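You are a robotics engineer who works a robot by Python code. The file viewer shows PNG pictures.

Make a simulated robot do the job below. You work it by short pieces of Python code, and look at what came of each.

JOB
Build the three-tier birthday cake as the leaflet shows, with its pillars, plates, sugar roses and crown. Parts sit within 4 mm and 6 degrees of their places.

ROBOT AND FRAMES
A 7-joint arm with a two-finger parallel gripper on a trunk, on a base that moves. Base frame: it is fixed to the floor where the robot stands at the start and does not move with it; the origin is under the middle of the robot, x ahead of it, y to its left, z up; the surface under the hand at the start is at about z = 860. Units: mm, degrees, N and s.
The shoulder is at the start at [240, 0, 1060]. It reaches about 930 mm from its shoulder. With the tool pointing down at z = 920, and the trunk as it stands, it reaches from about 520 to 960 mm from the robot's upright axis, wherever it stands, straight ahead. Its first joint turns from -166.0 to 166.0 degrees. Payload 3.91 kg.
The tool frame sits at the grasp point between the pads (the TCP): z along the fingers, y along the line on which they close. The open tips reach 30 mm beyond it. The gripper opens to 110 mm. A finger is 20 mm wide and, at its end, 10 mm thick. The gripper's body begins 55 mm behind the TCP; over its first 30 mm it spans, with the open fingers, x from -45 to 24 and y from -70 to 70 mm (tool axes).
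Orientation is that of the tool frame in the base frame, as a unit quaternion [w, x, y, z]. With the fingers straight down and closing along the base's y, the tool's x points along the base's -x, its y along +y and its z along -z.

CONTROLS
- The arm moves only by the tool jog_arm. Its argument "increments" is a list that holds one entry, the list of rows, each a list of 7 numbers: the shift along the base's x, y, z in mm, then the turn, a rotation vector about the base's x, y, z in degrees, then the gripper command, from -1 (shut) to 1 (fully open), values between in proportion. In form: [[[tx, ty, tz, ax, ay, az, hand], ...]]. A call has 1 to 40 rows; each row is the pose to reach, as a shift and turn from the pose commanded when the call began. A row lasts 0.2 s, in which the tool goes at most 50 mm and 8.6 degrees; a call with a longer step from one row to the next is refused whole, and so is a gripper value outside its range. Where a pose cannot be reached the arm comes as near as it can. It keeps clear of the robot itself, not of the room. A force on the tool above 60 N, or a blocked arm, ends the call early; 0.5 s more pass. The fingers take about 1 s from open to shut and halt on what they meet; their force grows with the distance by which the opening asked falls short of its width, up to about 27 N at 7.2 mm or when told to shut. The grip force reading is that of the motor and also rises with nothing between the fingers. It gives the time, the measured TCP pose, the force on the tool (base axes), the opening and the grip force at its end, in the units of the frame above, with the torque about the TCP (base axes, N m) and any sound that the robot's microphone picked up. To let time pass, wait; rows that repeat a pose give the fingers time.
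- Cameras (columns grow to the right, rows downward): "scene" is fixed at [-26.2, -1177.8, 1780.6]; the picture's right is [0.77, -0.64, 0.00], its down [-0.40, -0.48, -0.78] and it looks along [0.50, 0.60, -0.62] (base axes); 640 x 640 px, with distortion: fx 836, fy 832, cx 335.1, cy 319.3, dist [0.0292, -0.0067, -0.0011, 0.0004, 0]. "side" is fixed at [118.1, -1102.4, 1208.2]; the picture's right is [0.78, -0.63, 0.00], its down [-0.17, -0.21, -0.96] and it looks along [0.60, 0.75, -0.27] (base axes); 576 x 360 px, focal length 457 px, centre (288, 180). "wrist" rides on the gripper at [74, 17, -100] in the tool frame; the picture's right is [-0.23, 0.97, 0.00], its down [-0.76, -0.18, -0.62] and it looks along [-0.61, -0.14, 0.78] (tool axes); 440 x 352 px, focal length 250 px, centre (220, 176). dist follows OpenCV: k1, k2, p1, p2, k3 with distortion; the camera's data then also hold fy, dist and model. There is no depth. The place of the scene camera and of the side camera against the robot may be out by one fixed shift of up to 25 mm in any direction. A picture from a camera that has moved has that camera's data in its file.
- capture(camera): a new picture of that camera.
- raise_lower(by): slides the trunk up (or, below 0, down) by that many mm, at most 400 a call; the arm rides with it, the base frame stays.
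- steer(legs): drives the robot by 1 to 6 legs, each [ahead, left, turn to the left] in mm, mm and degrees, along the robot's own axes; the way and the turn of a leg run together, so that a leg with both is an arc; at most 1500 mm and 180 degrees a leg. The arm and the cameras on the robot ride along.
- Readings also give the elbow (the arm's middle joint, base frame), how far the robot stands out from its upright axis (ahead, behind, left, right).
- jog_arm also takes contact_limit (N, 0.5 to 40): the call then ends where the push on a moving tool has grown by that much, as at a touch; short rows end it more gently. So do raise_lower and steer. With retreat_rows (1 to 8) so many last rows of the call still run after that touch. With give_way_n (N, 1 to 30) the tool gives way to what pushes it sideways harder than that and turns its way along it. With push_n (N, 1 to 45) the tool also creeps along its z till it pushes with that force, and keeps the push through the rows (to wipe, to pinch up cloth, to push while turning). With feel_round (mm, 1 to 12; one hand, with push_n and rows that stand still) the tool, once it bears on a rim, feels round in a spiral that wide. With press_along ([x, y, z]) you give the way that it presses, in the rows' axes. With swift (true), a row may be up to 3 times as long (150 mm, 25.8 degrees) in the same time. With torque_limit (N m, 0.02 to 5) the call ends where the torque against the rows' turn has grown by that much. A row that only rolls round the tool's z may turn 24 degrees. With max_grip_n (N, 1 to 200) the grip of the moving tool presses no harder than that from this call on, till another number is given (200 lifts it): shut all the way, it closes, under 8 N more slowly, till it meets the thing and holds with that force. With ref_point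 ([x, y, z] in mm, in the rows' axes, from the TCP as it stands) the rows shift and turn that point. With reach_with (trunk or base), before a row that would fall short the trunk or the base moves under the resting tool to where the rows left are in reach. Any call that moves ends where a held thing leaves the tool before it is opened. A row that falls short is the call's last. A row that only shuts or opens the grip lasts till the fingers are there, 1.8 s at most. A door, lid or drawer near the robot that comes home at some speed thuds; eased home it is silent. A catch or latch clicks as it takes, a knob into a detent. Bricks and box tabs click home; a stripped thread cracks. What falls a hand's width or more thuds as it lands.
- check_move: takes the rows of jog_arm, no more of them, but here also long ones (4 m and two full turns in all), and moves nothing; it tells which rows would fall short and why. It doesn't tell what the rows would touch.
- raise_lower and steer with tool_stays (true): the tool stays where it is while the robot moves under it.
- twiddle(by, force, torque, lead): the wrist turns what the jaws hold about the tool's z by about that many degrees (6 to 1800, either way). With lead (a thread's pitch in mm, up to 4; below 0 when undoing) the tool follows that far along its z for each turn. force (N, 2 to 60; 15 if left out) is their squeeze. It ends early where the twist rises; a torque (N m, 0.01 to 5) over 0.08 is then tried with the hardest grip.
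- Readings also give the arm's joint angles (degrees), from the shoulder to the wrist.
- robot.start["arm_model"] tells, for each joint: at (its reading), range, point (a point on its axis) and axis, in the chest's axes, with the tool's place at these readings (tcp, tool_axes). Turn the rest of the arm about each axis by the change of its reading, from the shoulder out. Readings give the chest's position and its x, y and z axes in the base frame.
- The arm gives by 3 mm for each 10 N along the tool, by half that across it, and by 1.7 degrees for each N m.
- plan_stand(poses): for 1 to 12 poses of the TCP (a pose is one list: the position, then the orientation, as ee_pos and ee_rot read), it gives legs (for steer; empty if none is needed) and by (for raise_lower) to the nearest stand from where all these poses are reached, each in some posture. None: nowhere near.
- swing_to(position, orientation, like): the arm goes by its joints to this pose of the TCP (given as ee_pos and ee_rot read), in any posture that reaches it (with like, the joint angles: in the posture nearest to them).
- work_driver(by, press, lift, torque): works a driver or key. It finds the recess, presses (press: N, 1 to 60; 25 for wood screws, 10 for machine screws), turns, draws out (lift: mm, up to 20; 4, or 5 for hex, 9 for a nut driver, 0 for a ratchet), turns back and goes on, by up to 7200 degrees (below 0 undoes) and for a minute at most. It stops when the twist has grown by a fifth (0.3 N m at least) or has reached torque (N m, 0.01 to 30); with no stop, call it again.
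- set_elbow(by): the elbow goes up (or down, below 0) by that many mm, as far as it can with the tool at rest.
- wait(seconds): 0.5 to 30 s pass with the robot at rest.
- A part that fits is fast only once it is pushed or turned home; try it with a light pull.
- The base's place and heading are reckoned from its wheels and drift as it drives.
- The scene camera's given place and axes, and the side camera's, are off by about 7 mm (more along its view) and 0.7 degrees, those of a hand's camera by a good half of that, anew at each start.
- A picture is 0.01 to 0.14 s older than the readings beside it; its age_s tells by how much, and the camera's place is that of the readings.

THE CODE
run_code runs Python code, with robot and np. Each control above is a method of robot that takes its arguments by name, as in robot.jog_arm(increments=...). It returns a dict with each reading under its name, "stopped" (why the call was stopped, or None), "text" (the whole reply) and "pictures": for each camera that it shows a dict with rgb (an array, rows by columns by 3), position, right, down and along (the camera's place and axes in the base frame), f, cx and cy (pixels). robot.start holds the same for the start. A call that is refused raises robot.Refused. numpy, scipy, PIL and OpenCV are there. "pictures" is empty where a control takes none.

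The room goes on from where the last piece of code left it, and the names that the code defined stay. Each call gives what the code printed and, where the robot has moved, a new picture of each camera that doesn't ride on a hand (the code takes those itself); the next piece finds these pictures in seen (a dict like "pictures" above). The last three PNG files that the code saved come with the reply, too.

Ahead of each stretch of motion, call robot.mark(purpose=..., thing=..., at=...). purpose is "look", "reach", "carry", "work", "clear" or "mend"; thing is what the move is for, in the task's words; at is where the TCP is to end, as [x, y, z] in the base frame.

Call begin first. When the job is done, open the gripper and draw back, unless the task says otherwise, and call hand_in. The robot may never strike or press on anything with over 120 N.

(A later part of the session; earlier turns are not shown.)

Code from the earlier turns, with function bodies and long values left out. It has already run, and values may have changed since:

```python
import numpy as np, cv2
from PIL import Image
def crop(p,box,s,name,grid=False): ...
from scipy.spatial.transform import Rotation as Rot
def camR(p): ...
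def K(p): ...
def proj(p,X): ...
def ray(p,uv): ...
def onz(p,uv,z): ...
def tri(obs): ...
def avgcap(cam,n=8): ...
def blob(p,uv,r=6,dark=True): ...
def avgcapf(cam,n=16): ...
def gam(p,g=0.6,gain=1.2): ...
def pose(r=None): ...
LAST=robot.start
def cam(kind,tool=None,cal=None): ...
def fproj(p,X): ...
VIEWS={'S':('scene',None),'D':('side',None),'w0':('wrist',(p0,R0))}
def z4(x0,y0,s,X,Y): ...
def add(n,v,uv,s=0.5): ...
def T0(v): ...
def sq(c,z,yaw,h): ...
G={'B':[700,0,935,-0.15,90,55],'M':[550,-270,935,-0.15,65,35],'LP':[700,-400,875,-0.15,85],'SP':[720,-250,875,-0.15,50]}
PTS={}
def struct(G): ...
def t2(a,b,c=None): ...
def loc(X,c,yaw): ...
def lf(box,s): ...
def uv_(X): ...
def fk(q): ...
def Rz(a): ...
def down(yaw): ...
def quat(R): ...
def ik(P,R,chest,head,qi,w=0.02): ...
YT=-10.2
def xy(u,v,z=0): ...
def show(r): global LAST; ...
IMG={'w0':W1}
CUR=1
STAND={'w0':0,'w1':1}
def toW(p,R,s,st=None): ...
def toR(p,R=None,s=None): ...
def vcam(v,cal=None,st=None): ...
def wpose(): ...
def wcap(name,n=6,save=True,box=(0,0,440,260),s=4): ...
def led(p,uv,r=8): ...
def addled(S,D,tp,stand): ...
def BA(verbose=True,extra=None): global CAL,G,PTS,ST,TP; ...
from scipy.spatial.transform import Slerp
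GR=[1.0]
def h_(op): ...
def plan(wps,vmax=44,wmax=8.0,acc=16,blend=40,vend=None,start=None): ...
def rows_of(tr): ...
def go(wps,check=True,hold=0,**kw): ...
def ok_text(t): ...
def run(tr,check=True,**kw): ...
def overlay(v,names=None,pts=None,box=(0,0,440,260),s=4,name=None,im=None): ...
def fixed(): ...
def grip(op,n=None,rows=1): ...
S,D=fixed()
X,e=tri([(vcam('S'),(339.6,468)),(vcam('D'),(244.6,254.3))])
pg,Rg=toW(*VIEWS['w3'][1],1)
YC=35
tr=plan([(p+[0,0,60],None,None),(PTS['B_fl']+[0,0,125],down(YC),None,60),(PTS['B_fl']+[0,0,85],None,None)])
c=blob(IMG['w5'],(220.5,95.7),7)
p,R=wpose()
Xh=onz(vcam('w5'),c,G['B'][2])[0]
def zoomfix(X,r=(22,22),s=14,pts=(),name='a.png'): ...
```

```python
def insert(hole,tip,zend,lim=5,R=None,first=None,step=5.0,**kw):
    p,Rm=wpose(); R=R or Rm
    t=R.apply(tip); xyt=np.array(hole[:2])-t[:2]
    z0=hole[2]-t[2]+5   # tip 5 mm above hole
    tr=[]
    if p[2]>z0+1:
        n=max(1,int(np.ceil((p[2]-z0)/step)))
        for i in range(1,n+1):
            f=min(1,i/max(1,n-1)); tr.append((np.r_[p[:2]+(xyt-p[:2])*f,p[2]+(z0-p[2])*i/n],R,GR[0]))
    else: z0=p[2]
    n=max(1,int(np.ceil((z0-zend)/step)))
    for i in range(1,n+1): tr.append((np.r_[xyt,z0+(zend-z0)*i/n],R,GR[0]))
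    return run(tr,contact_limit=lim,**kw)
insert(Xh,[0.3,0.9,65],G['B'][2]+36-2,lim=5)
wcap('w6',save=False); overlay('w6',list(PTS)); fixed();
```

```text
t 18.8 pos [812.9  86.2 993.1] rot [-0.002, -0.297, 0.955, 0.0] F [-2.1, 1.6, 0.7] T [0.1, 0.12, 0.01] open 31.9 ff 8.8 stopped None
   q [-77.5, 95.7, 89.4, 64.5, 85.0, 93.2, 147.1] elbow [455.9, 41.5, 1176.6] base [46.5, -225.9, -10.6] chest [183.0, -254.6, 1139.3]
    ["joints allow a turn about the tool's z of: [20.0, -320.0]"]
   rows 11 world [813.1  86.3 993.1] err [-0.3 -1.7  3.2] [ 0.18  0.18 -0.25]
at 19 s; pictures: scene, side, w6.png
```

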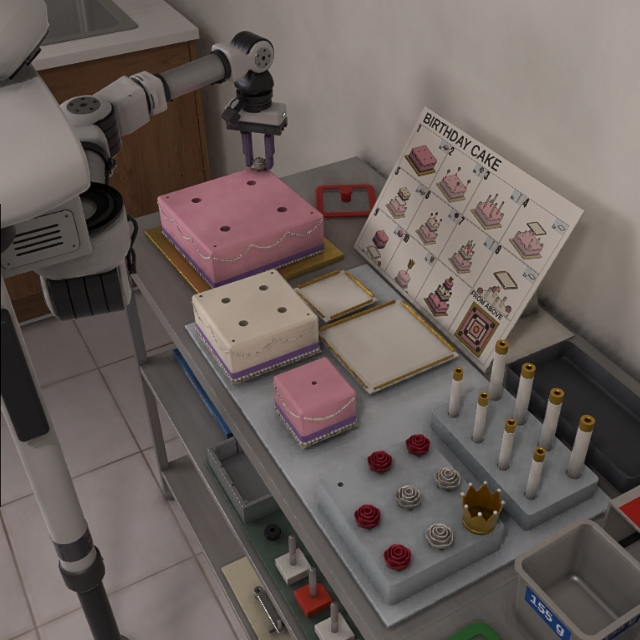

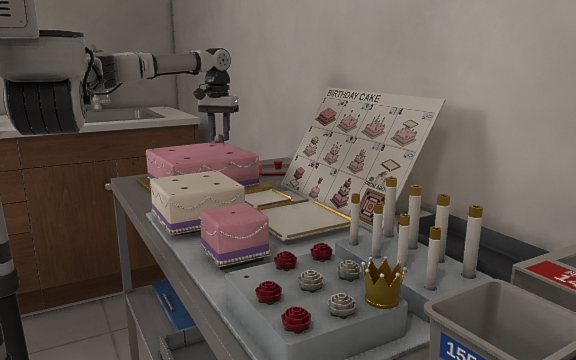

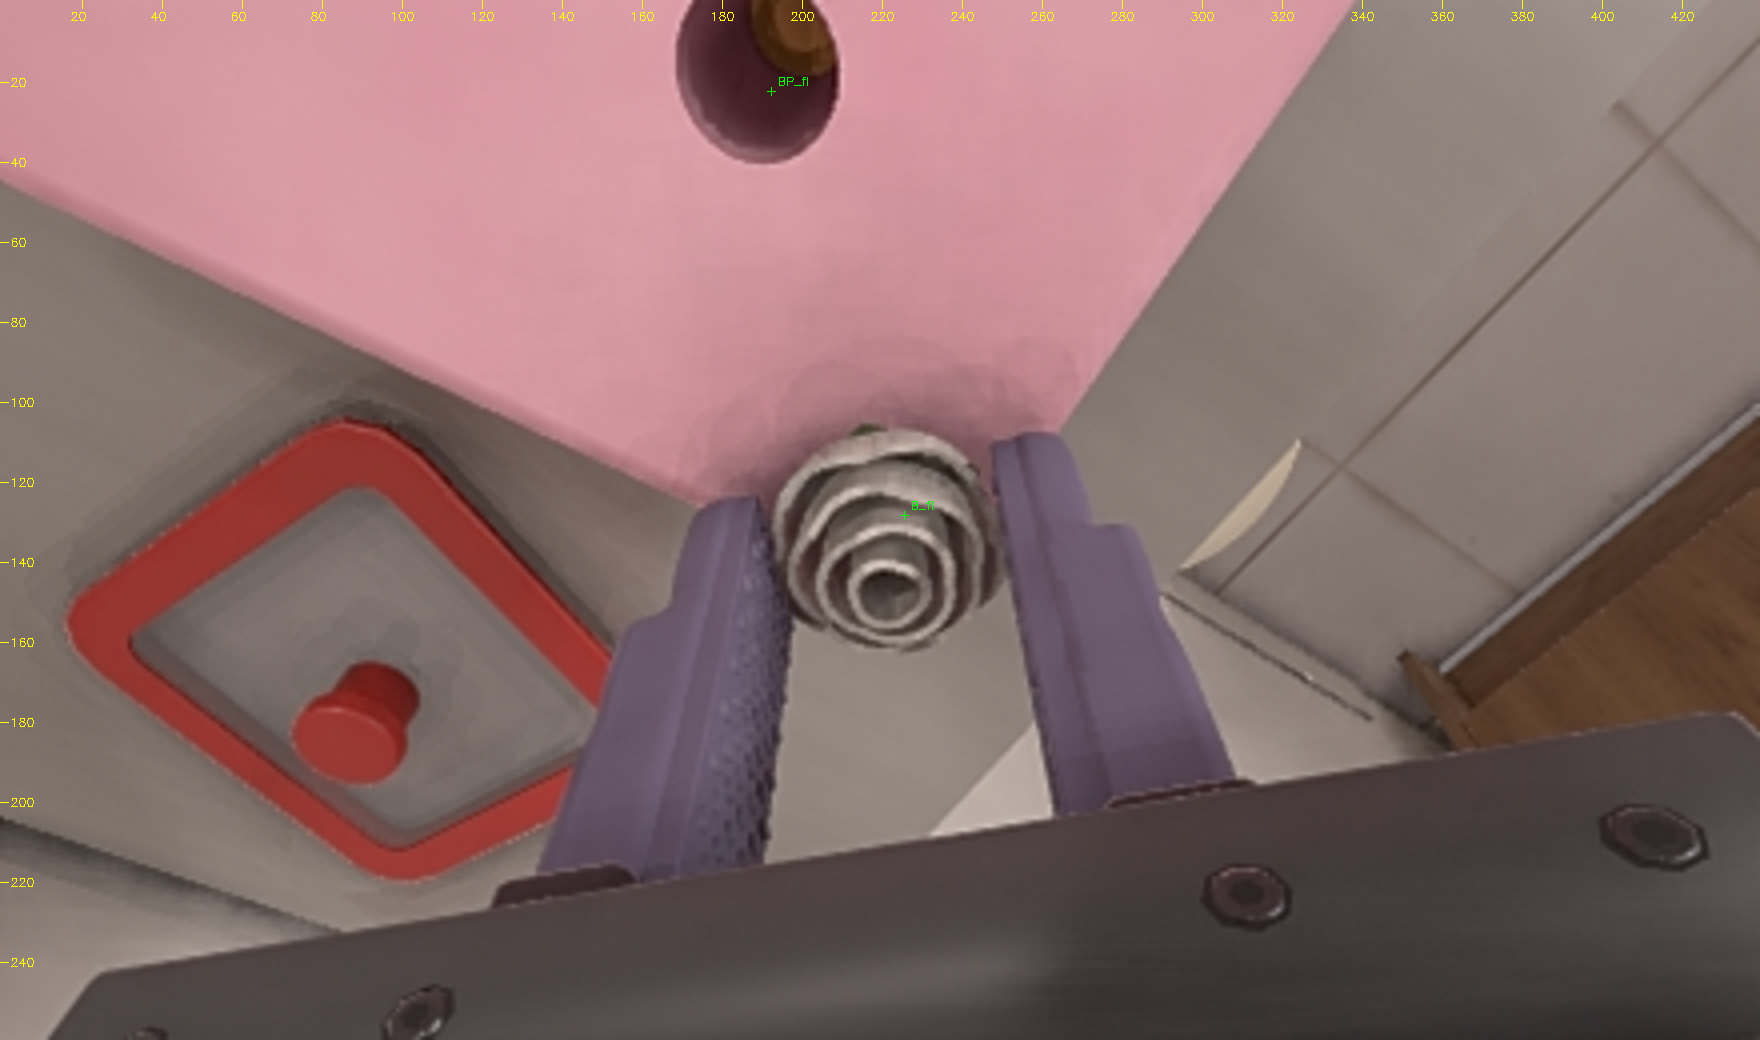

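```python
p,R=wpose()
run([(p+[-0.3,0.3,-1.5],R,GR[0]),(p+[-0.5,0.5,-3],R,GR[0]),(p+[-0.5,0.5,-4],R,GR[0])],contact_limit=4)
wcap('w7',save=False); overlay('w7',list(PTS),box=(120,0,320,170),s=6);
```

```text
t 19.9 pos [811.7  86.9 992.1] rot [-0.001, -0.298, 0.954, -0.002] F [-1.7, -0.2, 0.0] T [0.0, 0.03, -0.01] open 31.9 ff 7.8 stopped stopped in row 3: the force on the tool changed by as much as was asked; the commanded pose now lies on the row's line, as far along as the tool got
   q [-77.6, 95.6, 89.3, 64.7, 85.0, 93.1, 147.2] elbow [452.8, 40.5, 1175.5] base [46.5, -225.9, -10.6] chest [183.2, -254.7, 1139.2]
    ["joints allow a turn about the tool's z of: [20.0, -320.0]", "stopped in row 3: the force on the tool changed by as much as was asked; the commanded pose now lies on the row's line, as far along as the tool got"]
   rows 3 world [811.9  87.  992.1] err [-0.7  0.2  3. ] [-0.18 -0.18  0.14]
at 20 s; pictures: scene, side, w7.png
```

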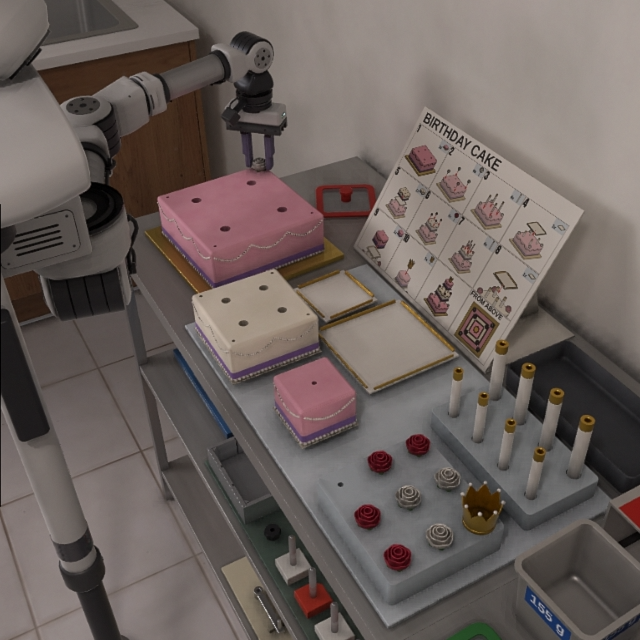

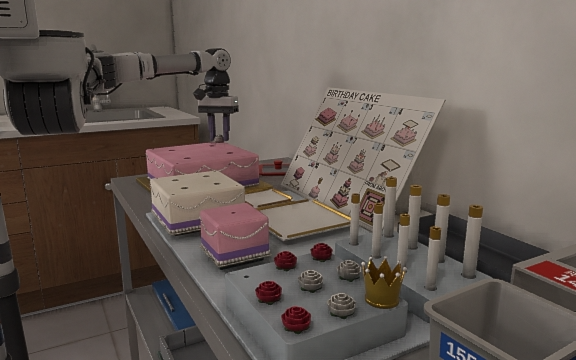

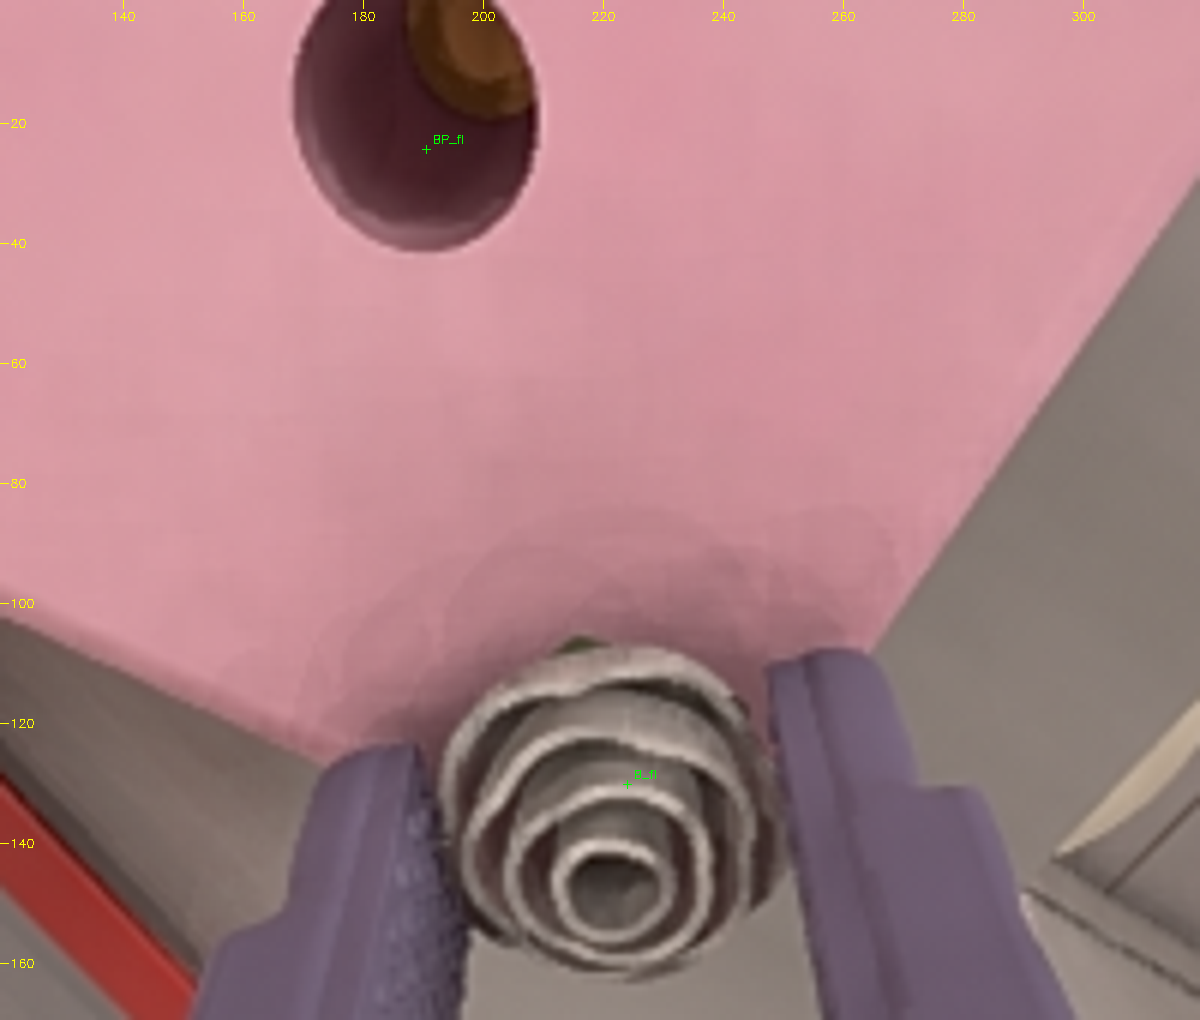

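```python
from scipy.ndimage import map_coordinates
from scipy.optimize import minimize
def samp(g,uv): return map_coordinates(g,[uv[:,1],uv[:,0]],order=1,mode='nearest')
def ringfit(v,X,r,mode='ridge',rng=4,d=0.9,arc=None,chan=None,fitr=False):
    c=vcam(v); f=IMG[v]['f32']; g=f.mean(2) if chan is None else f@np.array(chan,float)
    th=np.linspace(0,2*np.pi,48,endpoint=False) if arc is None else np.radians(np.linspace(*arc,40))
    U=np.c_[np.cos(th),np.sin(th),0*th]
    def sc(x):
        C=np.array([x[0],x[1],X[2]]); rr=x[2] if len(x)>2 else r
        a,b,e=[samp(g,fproj(c,C+U*k)) for k in (rr-d,rr,rr+d)]
        if mode=='ridge': s=b-np.maximum(a,e)*0.5-0.25*(a+e)
        elif mode=='hole': s=e-a
        else: s=a-e
        return -np.mean(np.sign(s)*np.sqrt(np.abs(s)))
    best=min(((sc((X[0]+i,X[1]+j)),i,j) for i in np.arange(-rng,rng+.1,0.7) for j in np.arange(-rng,rng+.1,0.7)))
    x0=[X[0]+best[1],X[1]+best[2]]+([r] if fitr else [])
    s=minimize(sc,x0,method='Nelder-Mead',options=dict(xatol=0.02,fatol=1e-3,initial_simplex=np.vstack([x0,x0+0.4*np.eye(len(x0))])))
    return np.array([s.x[0],s.x[1],X[2]]),-s.fun,(s.x[2] if fitr else r)
def intool(X,v=None):
    p,R=toW(*VIEWS[v][1],STAND[v]) if v else wpose(); return R.inv().apply(X-p)
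for v in ('w2','w3'):
    X,s,r=ringfit(v,PTS['R0'],4.7,fitr=True); print(v,X,s,r,intool(X,v))
X,s,r=ringfit('w7',wpose()[0]-[0,0,12.8],4.7,fitr=True); print(intool(X),s,r)
for v in ('w5','w6','w7'):
    X,s,r=ringfit(v,PTS['BP_fl'],10.5,'hole',d=0.6,arc=(-60,130),fitr=True); print(v,X,s,r)
print(ringfit('w5',PTS['B_fl'],2.7,'hole',d=0.6,fitr=True))
ZR=935.2
def release(thing,op=48,up=60):
    p,R=wpose()
    robot.mark(purpose='clear',thing=thing,at=list(map(float,toR(p+[0,0,up]))))
    return [(p,R,h_(op))]
def to_pick(thing,prev,g,yaw,op,zt,oprel=48,up=50,pre=55):
    p,R=wpose()
    robot.mark(purpose='clear',thing=prev,at=list(map(float,toR(p))))
    grip(oprel)
    robot.mark(purpose='reach',thing=thing,at=list(map(float,toR(g))))
    return go([([p[0],p[1],max(zt,p[2]+up)],None,None,30),([g[0],g[1],max(zt,g[2]+pre)],down(yaw),op,45),(g,None,None)],vend=6)
to_pick('second white sugar rose','first white sugar rose',np.r_[PTS['R5'][:2],948],YT,46,1050)
wcap('w8',save=False); overlay('w8',list(PTS))
X,s,r=ringfit('w8',np.r_[PTS['R5'][:2],ZR],4.7); print(X,s,intool(X))
```

```text
w2 [ 433.61916008 -618.59333467  934.96745274] 8.19756579290995 4.856283569954204 [ 1.31486283 -1.56200587 64.23362592]
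w3 [ 432.7356166  -619.31566623  934.96745274] 7.4905790715861755 4.83014819733638 [-0.13202557  0.01581024 12.83359359]
[-0.13664907 -0.01657836 12.79975751] 6.7014465187003225 4.795324401991451
w5 [767.15514884  52.24754422 955.94718387] 9.654346458948293 9.483920734673589
w6 [766.38496218  51.14940999 955.94718387] 9.232235943799047 9.568987043847649
w7 [765.64531189  51.75151624 955.94718387] 9.285421858757905 9.549923478786603
(array([812.58012826,  88.33079645, 955.94718387]), np.float64(9.188465703516798), np.float64(2.5469248074680566))
t 20.7 pos [814.8  86.  992.1] rot [-0.001, -0.298, 0.954, -0.002] F [0.3, 0.4, 0.3] T [-0.01, 0.02, 0.0] open 47.8 ff 0.0 stopped None
   q [-77.4, 95.5, 89.3, 64.3, 85.0, 93.1, 147.3] elbow [454.0, 39.2, 1176.2] base [46.5, -225.9, -10.6] chest [183.2, -254.7, 1139.2]
    ['mean force: [-0.75, -0.17, 0.0]', "joints allow a turn about the tool's z of: [20.0, -320.0]"]
t 26.3 pos [ 538.6 -706.6  947.7] rot [0.0, 0.091, 0.996, -0.001] F [-0.3, 0.1, -0.9] T [0.02, -0.02, 0.02] open 46.8 ff 0.1 stopped None
   q [-2.5, 101.9, 97.5, 103.0, 80.1, 80.1, 80.7] elbow [625.8, -360.6, 1207.2] base [46.5, -225.9, -10.6] chest [182.2, -254.8, 1138.2]
    ["joints allow a turn about the tool's z of: [90.0, -260.0]"]
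   rows 26 world [ 542.1 -707.6  947.7] err [-0.2  2.  -0.3] [-0.11  0.01  0.  ]
[ 543.52647643 -708.50707501  935.2       ] 6.739225188429653 [-1.55755927 -0.60171835 12.50150665]
at 26 s; pictures: scene, side, w8.png
```

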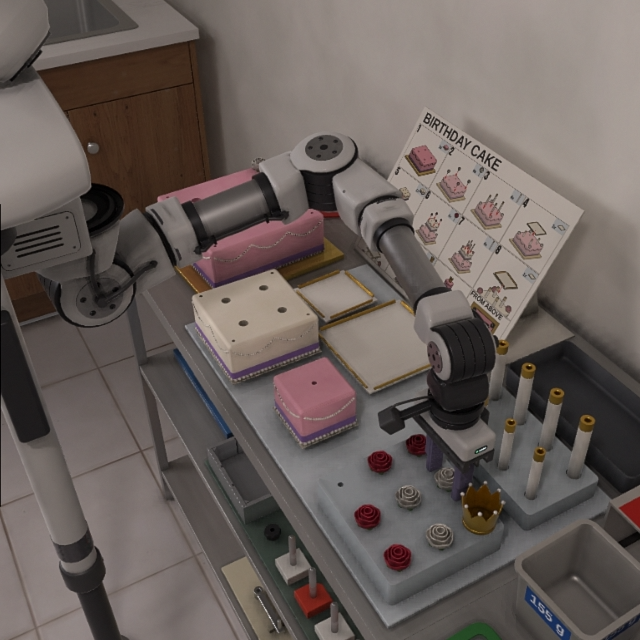

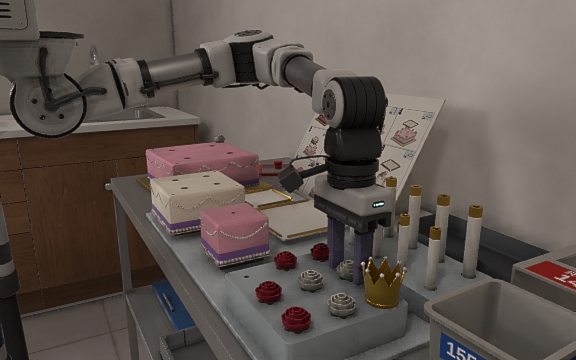

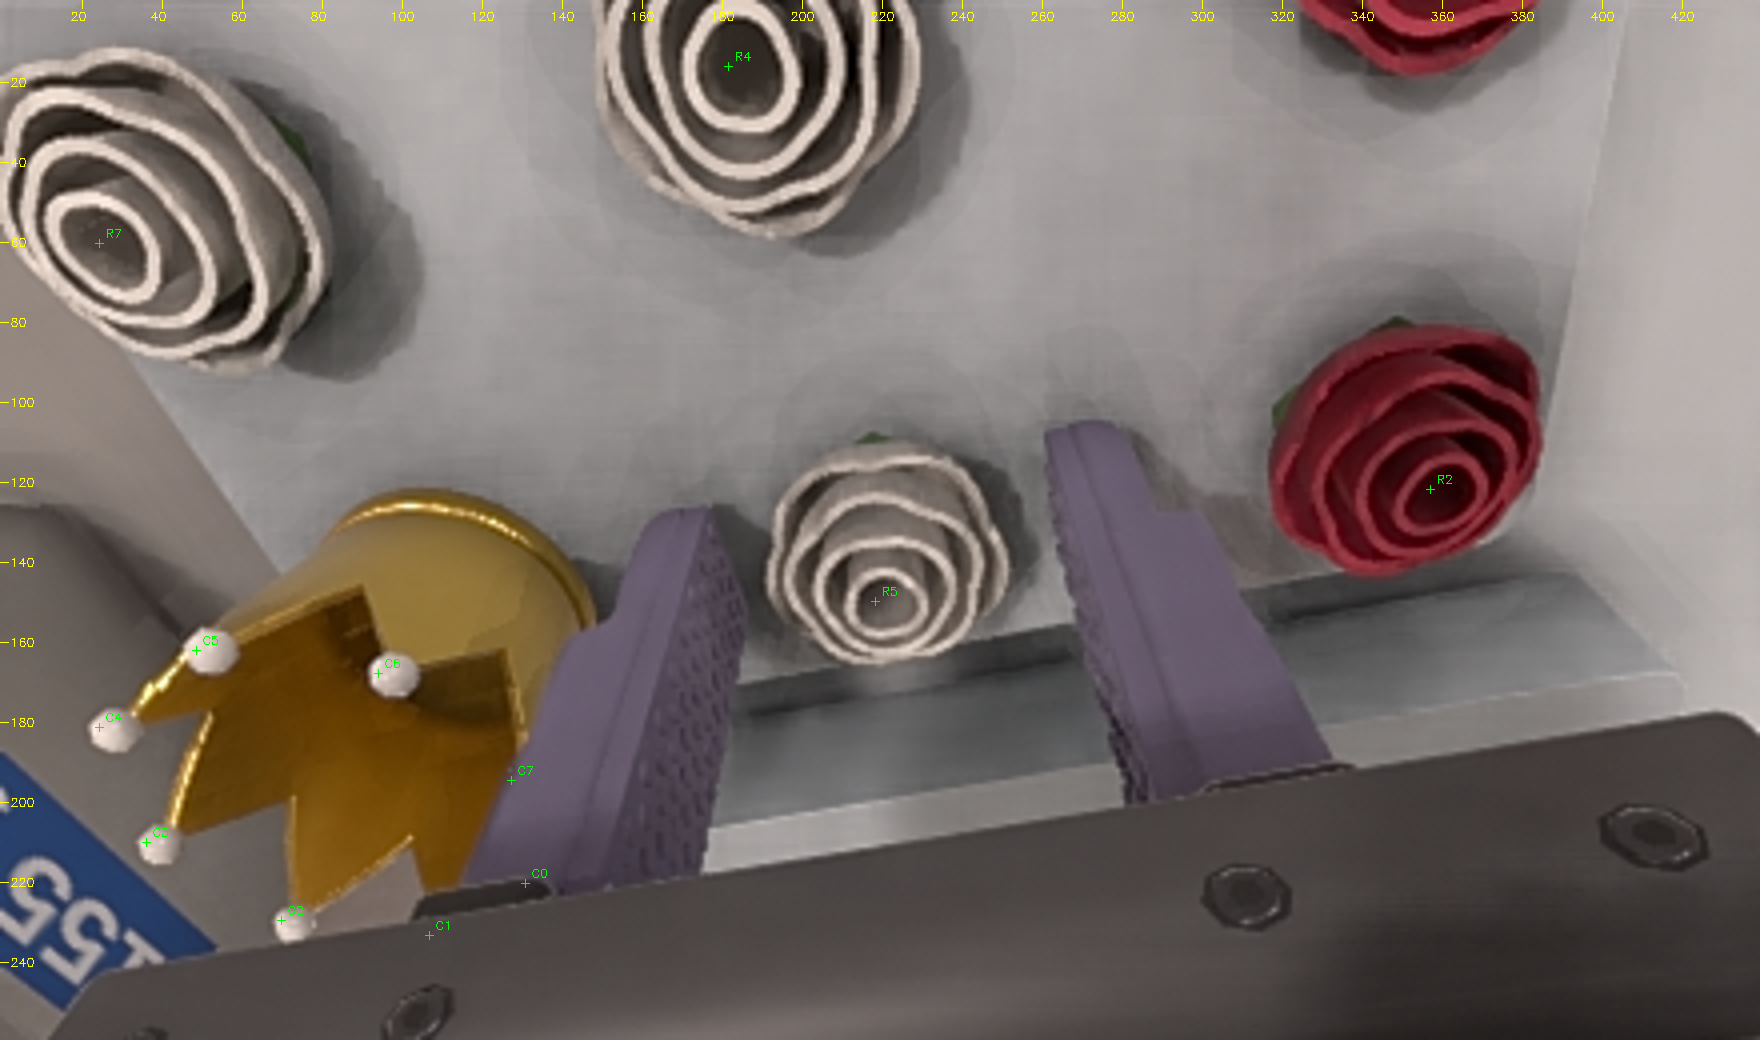

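```python
# track the commanded pose (readings are noisy by about 1 mm)
CMD={'p':pose()[0].copy(),'R':pose()[1],'var':1.0}
def fuse(r,free=True):
    p,R=pose(r); f=np.linalg.norm(r['wrist_force'])
    mv=1.0+(0.3*f)**2*(f>2.5)
    k=CMD['var']/(CMD['var']+mv); CMD['p']=CMD['p']+k*(p-CMD['p']); CMD['R']=Rot.from_rotvec(k*(R*CMD['R'].inv()).as_rotvec())*CMD['R']; CMD['var']*=(1-k)
def resync():
    CMD.update(p=pose()[0].copy(),R=pose()[1],var=1.0)
def cpose(): return toW(CMD['p'],CMD['R'],CUR)
def rows_of(tr):
    p,R=CMD['p'],CMD['R']; out=[]
    for P,Q,h in tr:
        P,Q=toR(P,Q); out.append([*map(float,P-p),*map(float,np.degrees((Q*R.inv()).as_rotvec())),float(h)])
    return out
def show(r):
    global LAST
    if 'ee_pos' in r: LAST=r
    print('t',r.get('clock'),'F',r['wrist_force'],'T',r['wrist_torque'],'open',r['opening'],'ff',r['finger_force'],'q',r['joint angles'],'elb',r['elbow'])
    ex=[l for l in r['text'].split('\n') if not any(l.startswith(k) for k in ('clock','ee_','wrist_','opening','finger_','joint a','elbow','trunk t','robot x','stands','chest','joints allow'))]
    if ex: print('   ',ex)
    return r
def run(tr,check=True,**kw):
    rows=rows_of(tr)
    if check:
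        c=robot.check_move(increments=[rows]); 
        if not ok_text(c['text']): print('CHECK:',c['text']); raise RuntimeError('would fall short')
    r=robot.jog_arm(increments=[rows],**kw); GR[0]=rows[-1][6]; show(r)
    CMD['p'],CMD['R']=toR(tr[-1][0],tr[-1][1]); CMD['var']+=0.05+0.0004*np.linalg.norm(rows[-1][:3])
    if r['stopped'] or 'push_n' in kw or 'give_way_n' in kw: resync()
    else: fuse(r)
    p,R=wpose(); print('   rows',len(rows),'world',p.round(1),'err',(p-tr[-1][0]).round(1),np.degrees((R*tr[-1][1].inv()).as_rotvec()).round(2))
    return r
def go(wps,check=True,hold=0,**kw):
    pk={k:kw.pop(k) for k in list(kw) if k in('vmax','wmax','acc','blend','vend')}
    tr=plan(wps,start=cpose(),**pk); tr+= [tr[-1]]*hold
    return run(tr,check,**kw)
def grip(op,n=None,rows=1):
    kw={'max_grip_n':n} if n else {}
    r=robot.jog_arm(increments=[[[0,0,0,0,0,0,h_(op)]]*rows],**kw); GR[0]=h_(op); show(r); fuse(r); return r
NV=[8]
def shot(**k):
    NV[0]+=1; n='w%d'%NV[0]; wcap(n,save=False); return n
def obs(n,v,X,s=0.6): add(n,v,fproj(vcam(v),X)[0],s)
for n in ('R4','R7','R2'):
    X,s,r=ringfit('w8',np.r_[PTS[n][:2],ZR],4.8,chan=(1,0,0)); print(n,X-PTS[n],s); obs(n,'w8',X,1.2)
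grip(0,10)
v=shot(); p,R=wpose(); X,s,r=ringfit(v,np.r_[p[:2],ZR],4.8); off=intool(X); print('in hand',off,s)
def carry(thing,hole,yaw,zt,zh,zend,up=45):
    p,R=cpose()
    robot.mark(purpose='carry',thing=thing,at=list(map(float,toR(np.r_[hole[:2],zend]))))
    return go([([p[0],p[1],max(zt,p[2]+up)],None,None,min(45,max(10,max(zt,p[2]+up)-p[2]-up))),([hole[0],hole[1],max(zt,zh+25)],down(yaw),None,40),([hole[0],hole[1],zh],None,None)],vend=6)
tip=np.array([off[0],0.3,off[2]+52.3]); YC=25
tgt=PTS['B_fr']-down(YC).apply(tip)*[1,1,0]
carry('second white sugar rose',tgt,YC,1070,956+84,992)
v=shot(); overlay(v,list(PTS)); Xh,s,r=ringfit(v,PTS['B_fr'],2.55,'hole',d=0.6); print(Xh-PTS['B_fr'],s,intool(Xh))
```

```text
R4 [0.81201706 0.90233116 0.10163216] 9.627741886081397
R7 [ 0.53718414  0.10165482 -0.23563581] 9.20972787724366
R2 [0.72044535 0.69577198 1.11022563] 5.878113584227769
t 28.4 F [-0.4, 0.1, -0.1] T [-0.02, -0.02, 0.0] open 32.0 ff 8.1 q [-2.5, 101.9, 97.5, 103.0, 80.0, 80.1, 80.7] elb [623.3, -360.4, 1207.8]
    ['mean force: [0.2, 0.22, -0.12]']
in hand [-1.60440085 -0.05816059 12.90043353] 6.939822463833028
t 33.0 F [-0.1, -0.2, 0.1] T [-0.02, -0.01, 0.0] open 32.0 ff 8.7 q [-76.4, 98.2, 82.2, 94.6, 81.1, 97.3, 125.0] elb [462.9, 36.1, 1196.5]
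   rows 21 world [ 785.4 -114.7 1040.2] err [-2.9 -1.8  0.2] [ 0.06  0.25 -0.05]
[-1.61978569 -1.248806    0.        ] 8.568274744873811 [-3.25991329  0.05577519 84.24247419]
at 33 s; pictures: scene, side, w10.png
```

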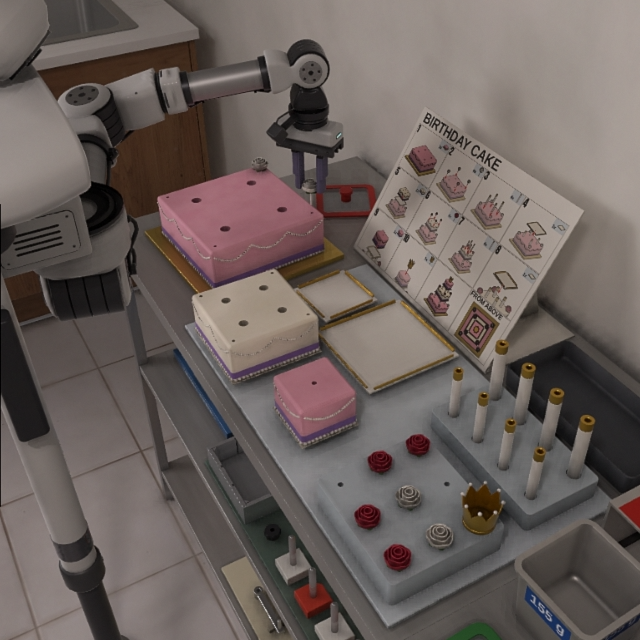

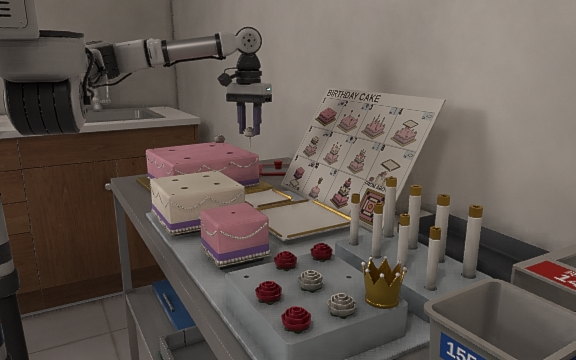

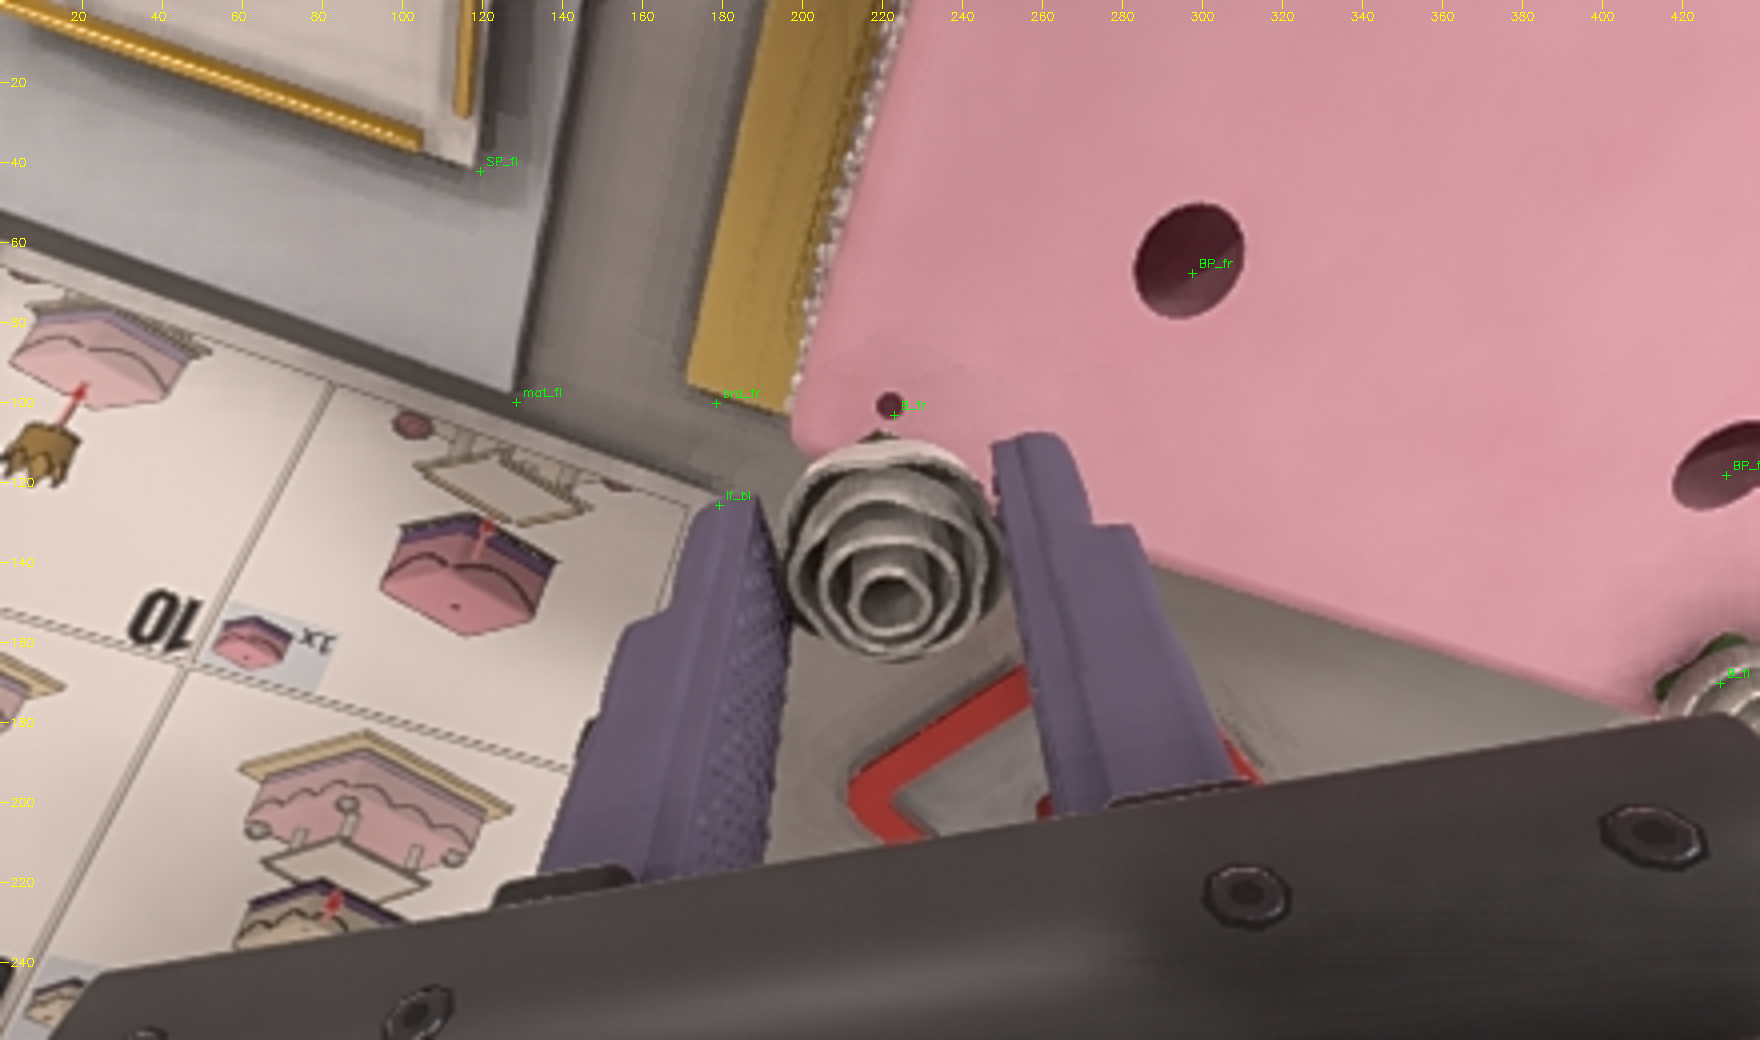

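```python
def insert(Xh,tip,depth,lim=5,step=5.0,R=None,**kw):
    """Xh: hole as measured in the present view (world, by the read pose). depth: how far the tip goes below the hole's mouth"""
    pm,Rm=wpose(); p,Rc=cpose(); R=R or Rc
    d=Xh-(pm+Rm.apply(tip))+ (Rc.apply(tip)-R.apply(tip))
    gap=-d[2]; print('   shift',d.round(2))
    n=max(2,int(np.ceil((gap-3)/step))); tr=[]
    sl=Slerp([0,1],Rot.concatenate([Rc,R]))
    for i in range(1,n+1):
        f=min(1,i/(n-1)); tr.append((p+[d[0]*f,d[1]*f,-(gap-3)*i/n],sl(f),GR[0]))
    m=int(np.ceil((depth+3)/step))
    for i in range(1,m+1): tr.append((p+[d[0],d[1],-(gap-3)-(depth+3)*i/m],R,GR[0]))
    return run(tr,contact_limit=lim,**kw)
obs('B_fr',v,Xh,0.4)
for n in ('BP_fr',):
    X,s,r=ringfit(v,PTS[n],9.5,'hole',d=0.6); print(n,X-PTS[n],s); obs(n,v,X,0.4)
insert(Xh,tip,29.3+4,lim=5)
v=shot(); overlay(v,list(PTS)); X,s,r=ringfit(v,wpose()[0]-[0,0,12.9],4.8); print('in hand',intool(X))
```

```text
BP_fr [-1.61857376 -1.17570953  0.        ] 9.468747496720033
   shift [  1.52   0.5  -19.05]
t 36.1 F [-0.5, -0.2, 0.3] T [0.0, 0.02, -0.01] open 32.0 ff 7.8 q [-76.6, 94.8, 86.1, 95.7, 84.8, 93.7, 124.9] elb [460.0, 38.7, 1170.9]
    ["stopped in row 12: the force on the tool changed by as much as was asked; the commanded pose now lies on the row's line, as far along as the tool got"]
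   rows 12 world [ 789.8 -113.   991.8] err [1.3 0.2 4.1] [ 0.03  0.14 -0.03]
in hand [-1.64629733 -0.06454062 12.89422038]
at 36 s; pictures: scene, side, w11.png
```

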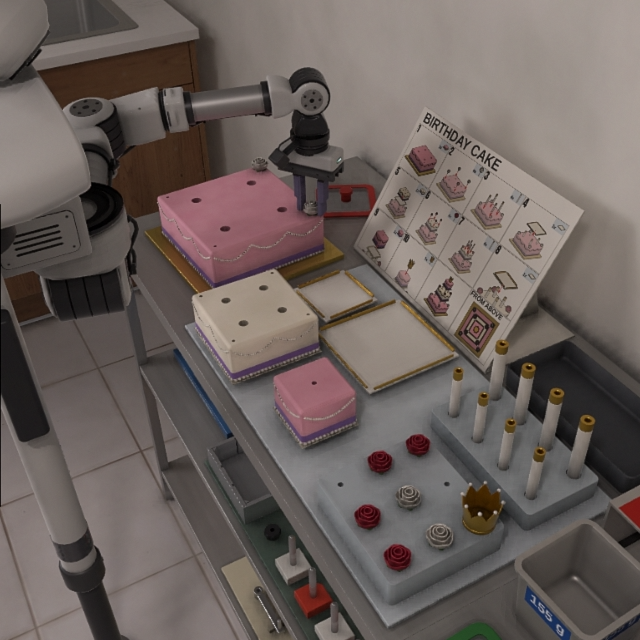

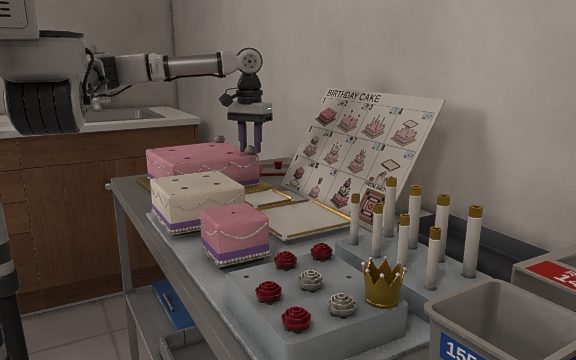

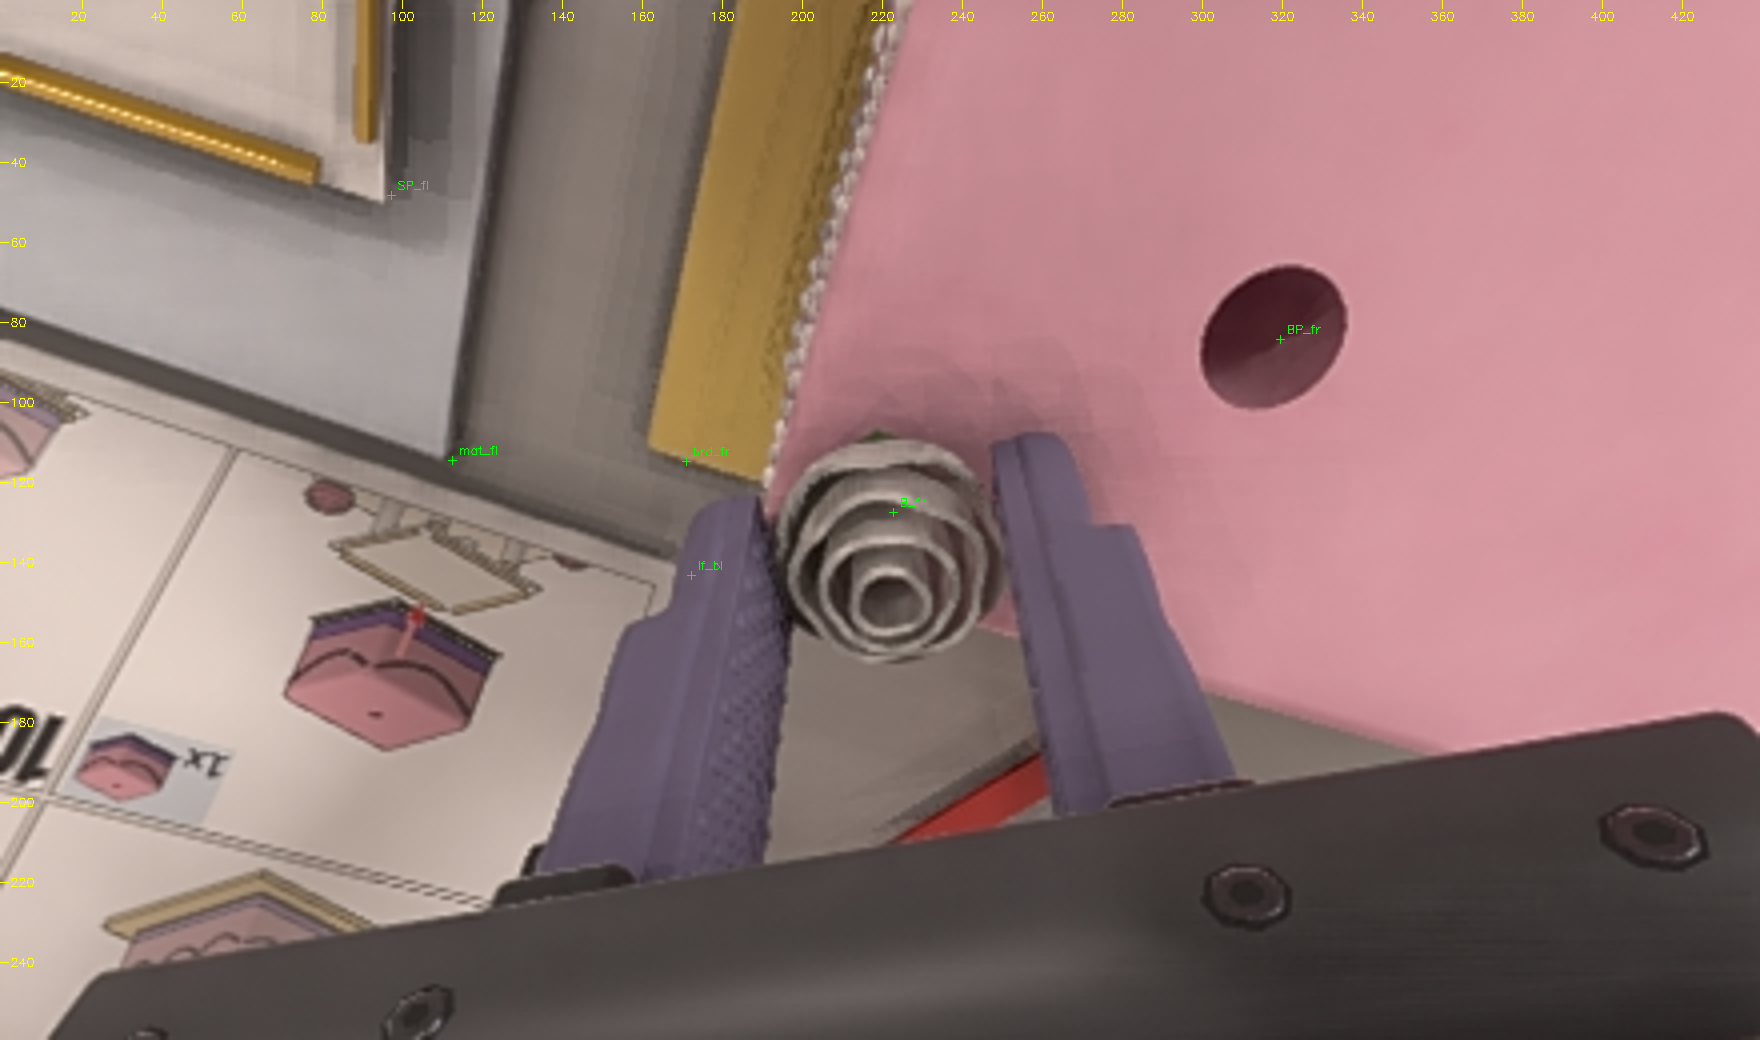

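```python
def run(tr,check=True,**kw):
    rows=rows_of(tr); st=cpose()
    if check:
        c=robot.check_move(increments=[rows]); 
        if not ok_text(c['text']): print('CHECK:',c['text']); raise RuntimeError('would fall short')
    r=robot.jog_arm(increments=[rows],**kw); GR[0]=rows[-1][6]; show(r)
    CMD['p'],CMD['R']=toR(tr[-1][0],tr[-1][1]); CMD['var']+=0.05+0.0004*np.linalg.norm(rows[-1][:3])
    if 'push_n' in kw or 'give_way_n' in kw: resync()
    elif r['stopped']:
        if "lies on the row's line" in r['stopped'] and 'retreat_rows' not in kw:
            import re
            k=int(re.search(r'row (\d+)',r['stopped']).group(1))-1
            seq=[(st[0],st[1],GR[0])]+list(tr); p=wpose()[0]; best=None
            for j in range(max(0,k-2),k+1):
                a,b=seq[j],seq[j+1]; d=b[0]-a[0]; t=np.clip((p-a[0])@d/max(d@d,1e-6),0,1); x=a[0]+t*d; e=np.linalg.norm(x-p)
                if best is None or e<best[0]: best=(e,x,Slerp([0,1],Rot.concatenate([a[1],b[1]]))(t))
            CMD['p'],CMD['R']=toR(best[1],best[2]); CMD['var']=0.5; GR[0]=tr[k][2]
        else: resync()
    else: fuse(r)
    p,R=wpose(); print('   rows',len(rows),'world',p.round(1),'err',(p-tr[-1][0]).round(1),np.degrees((R*tr[-1][1].inv()).as_rotvec()).round(2))
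    return r
X,s,r=ringfit(v,PTS['BP_fr'],9.5,'hole',d=0.6); obs('BP_fr',v,X,0.8)
def to_pick(thing,prev,g,yaw,op,zt,oprel=48,up=50,pre=55):
    p,R=cpose()
    robot.mark(purpose='clear',thing=prev,at=list(map(float,toR(p))))
    grip(oprel)
    robot.mark(purpose='reach',thing=thing,at=list(map(float,toR(g))))
    return go([([p[0],p[1],max(zt,p[2]+up)],None,None,30),([g[0],g[1],max(zt,g[2]+pre)],down(yaw),op,45),(g,None,None)],vend=6)
def rose_grab(name,thing,prev,zt=1050,red=False,**k):
    to_pick(thing,prev,np.r_[PTS[name][:2]+[0.6,0.5],948],YT,44,zt,**k)
    v=shot(); X,s,r=ringfit(v,np.r_[PTS[name][:2],ZR],4.8,chan=(1,0,0)); o=intool(X); print('rose',X-PTS[name],s,o)
    if s<4 or abs(o[0])>4 or abs(o[1])>2.6: overlay(v,list(PTS)); raise RuntimeError('off')
    r=grip(0,10); assert 29<r['opening']<34
    v=shot(); p,R=wpose(); X,s,r=ringfit(v,np.r_[p[:2],ZR],4.8,chan=(1,0,0)); off=intool(X); print('in hand',off,s)
    return np.array([off[0],0.3,off[2]+52.3])
def rose_hover(thing,hn,tip,yaw,zt):
    H=PTS[hn]; tgt=H-down(yaw).apply(tip)*[1,1,0]
    carry(thing,tgt,yaw,zt,H[2]+86,H[2]+36)
    v=shot(); overlay(v,list(PTS)); Xh,s,r=ringfit(v,H,2.55,'hole',d=0.6); print('hole',Xh-H,s,intool(Xh))
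    return v,Xh,s
tip=rose_grab('R4','third white sugar rose','second white sugar rose')
v,Xh,s=rose_hover('third white sugar rose','B_nl',tip,35,1070)
```

```text
t 36.9 F [-0.1, 0.6, 0.1] T [0.05, -0.01, 0.01] open 48.0 ff 0.1 q [-76.6, 94.7, 86.1, 95.7, 84.8, 93.7, 124.9] elb [460.0, 38.7, 1170.9]
    ['mean force: [0.13, -0.2, 0.29]']
t 41.6 F [-0.1, -0.6, 0.0] T [0.01, -0.02, -0.03] open 44.6 ff 0.1 q [-0.7, 101.6, 96.1, 110.8, 81.2, 80.4, 70.8] elb [624.3, -372.2, 1209.2]
   rows 22 world [ 479.8 -698.9  947.4] err [-2.2 -0.9 -0.6] [ 0.1  -0.12  0.  ]
rose [-0.92582779  0.28768158  0.10163216] 7.654848240797624 [-0.49934724  0.80389395 12.20269949]
t 43.7 F [-0.8, 0.0, 0.1] T [-0.02, -0.01, -0.02] open 31.5 ff 7.9 q [-0.8, 101.6, 96.0, 110.9, 81.2, 80.4, 70.8] elb [624.3, -372.2, 1209.2]
    ['mean force: [-0.19, -0.08, -0.05]']
in hand [-0.53199505  0.06608755 12.40115584] 7.510635462555146
t 49.2 F [0.1, 0.8, 0.1] T [0.0, -0.01, 0.04] open 31.5 ff 8.2 q [-110.8, 98.5, 81.4, 98.9, 80.1, 96.8, 145.0] elb [252.1, 83.0, 1197.0]
   rows 25 world [ 612.5  114.  1042.4] err [0.7 1.7 0.5] [-0.15 -0.29 -0.21]
hole [-0.01354628 -1.20805988  0.        ] 9.131232239059765 [ 1.941671   -1.21556709 86.45517592]
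at 49 s; pictures: scene, side, w14.png
```

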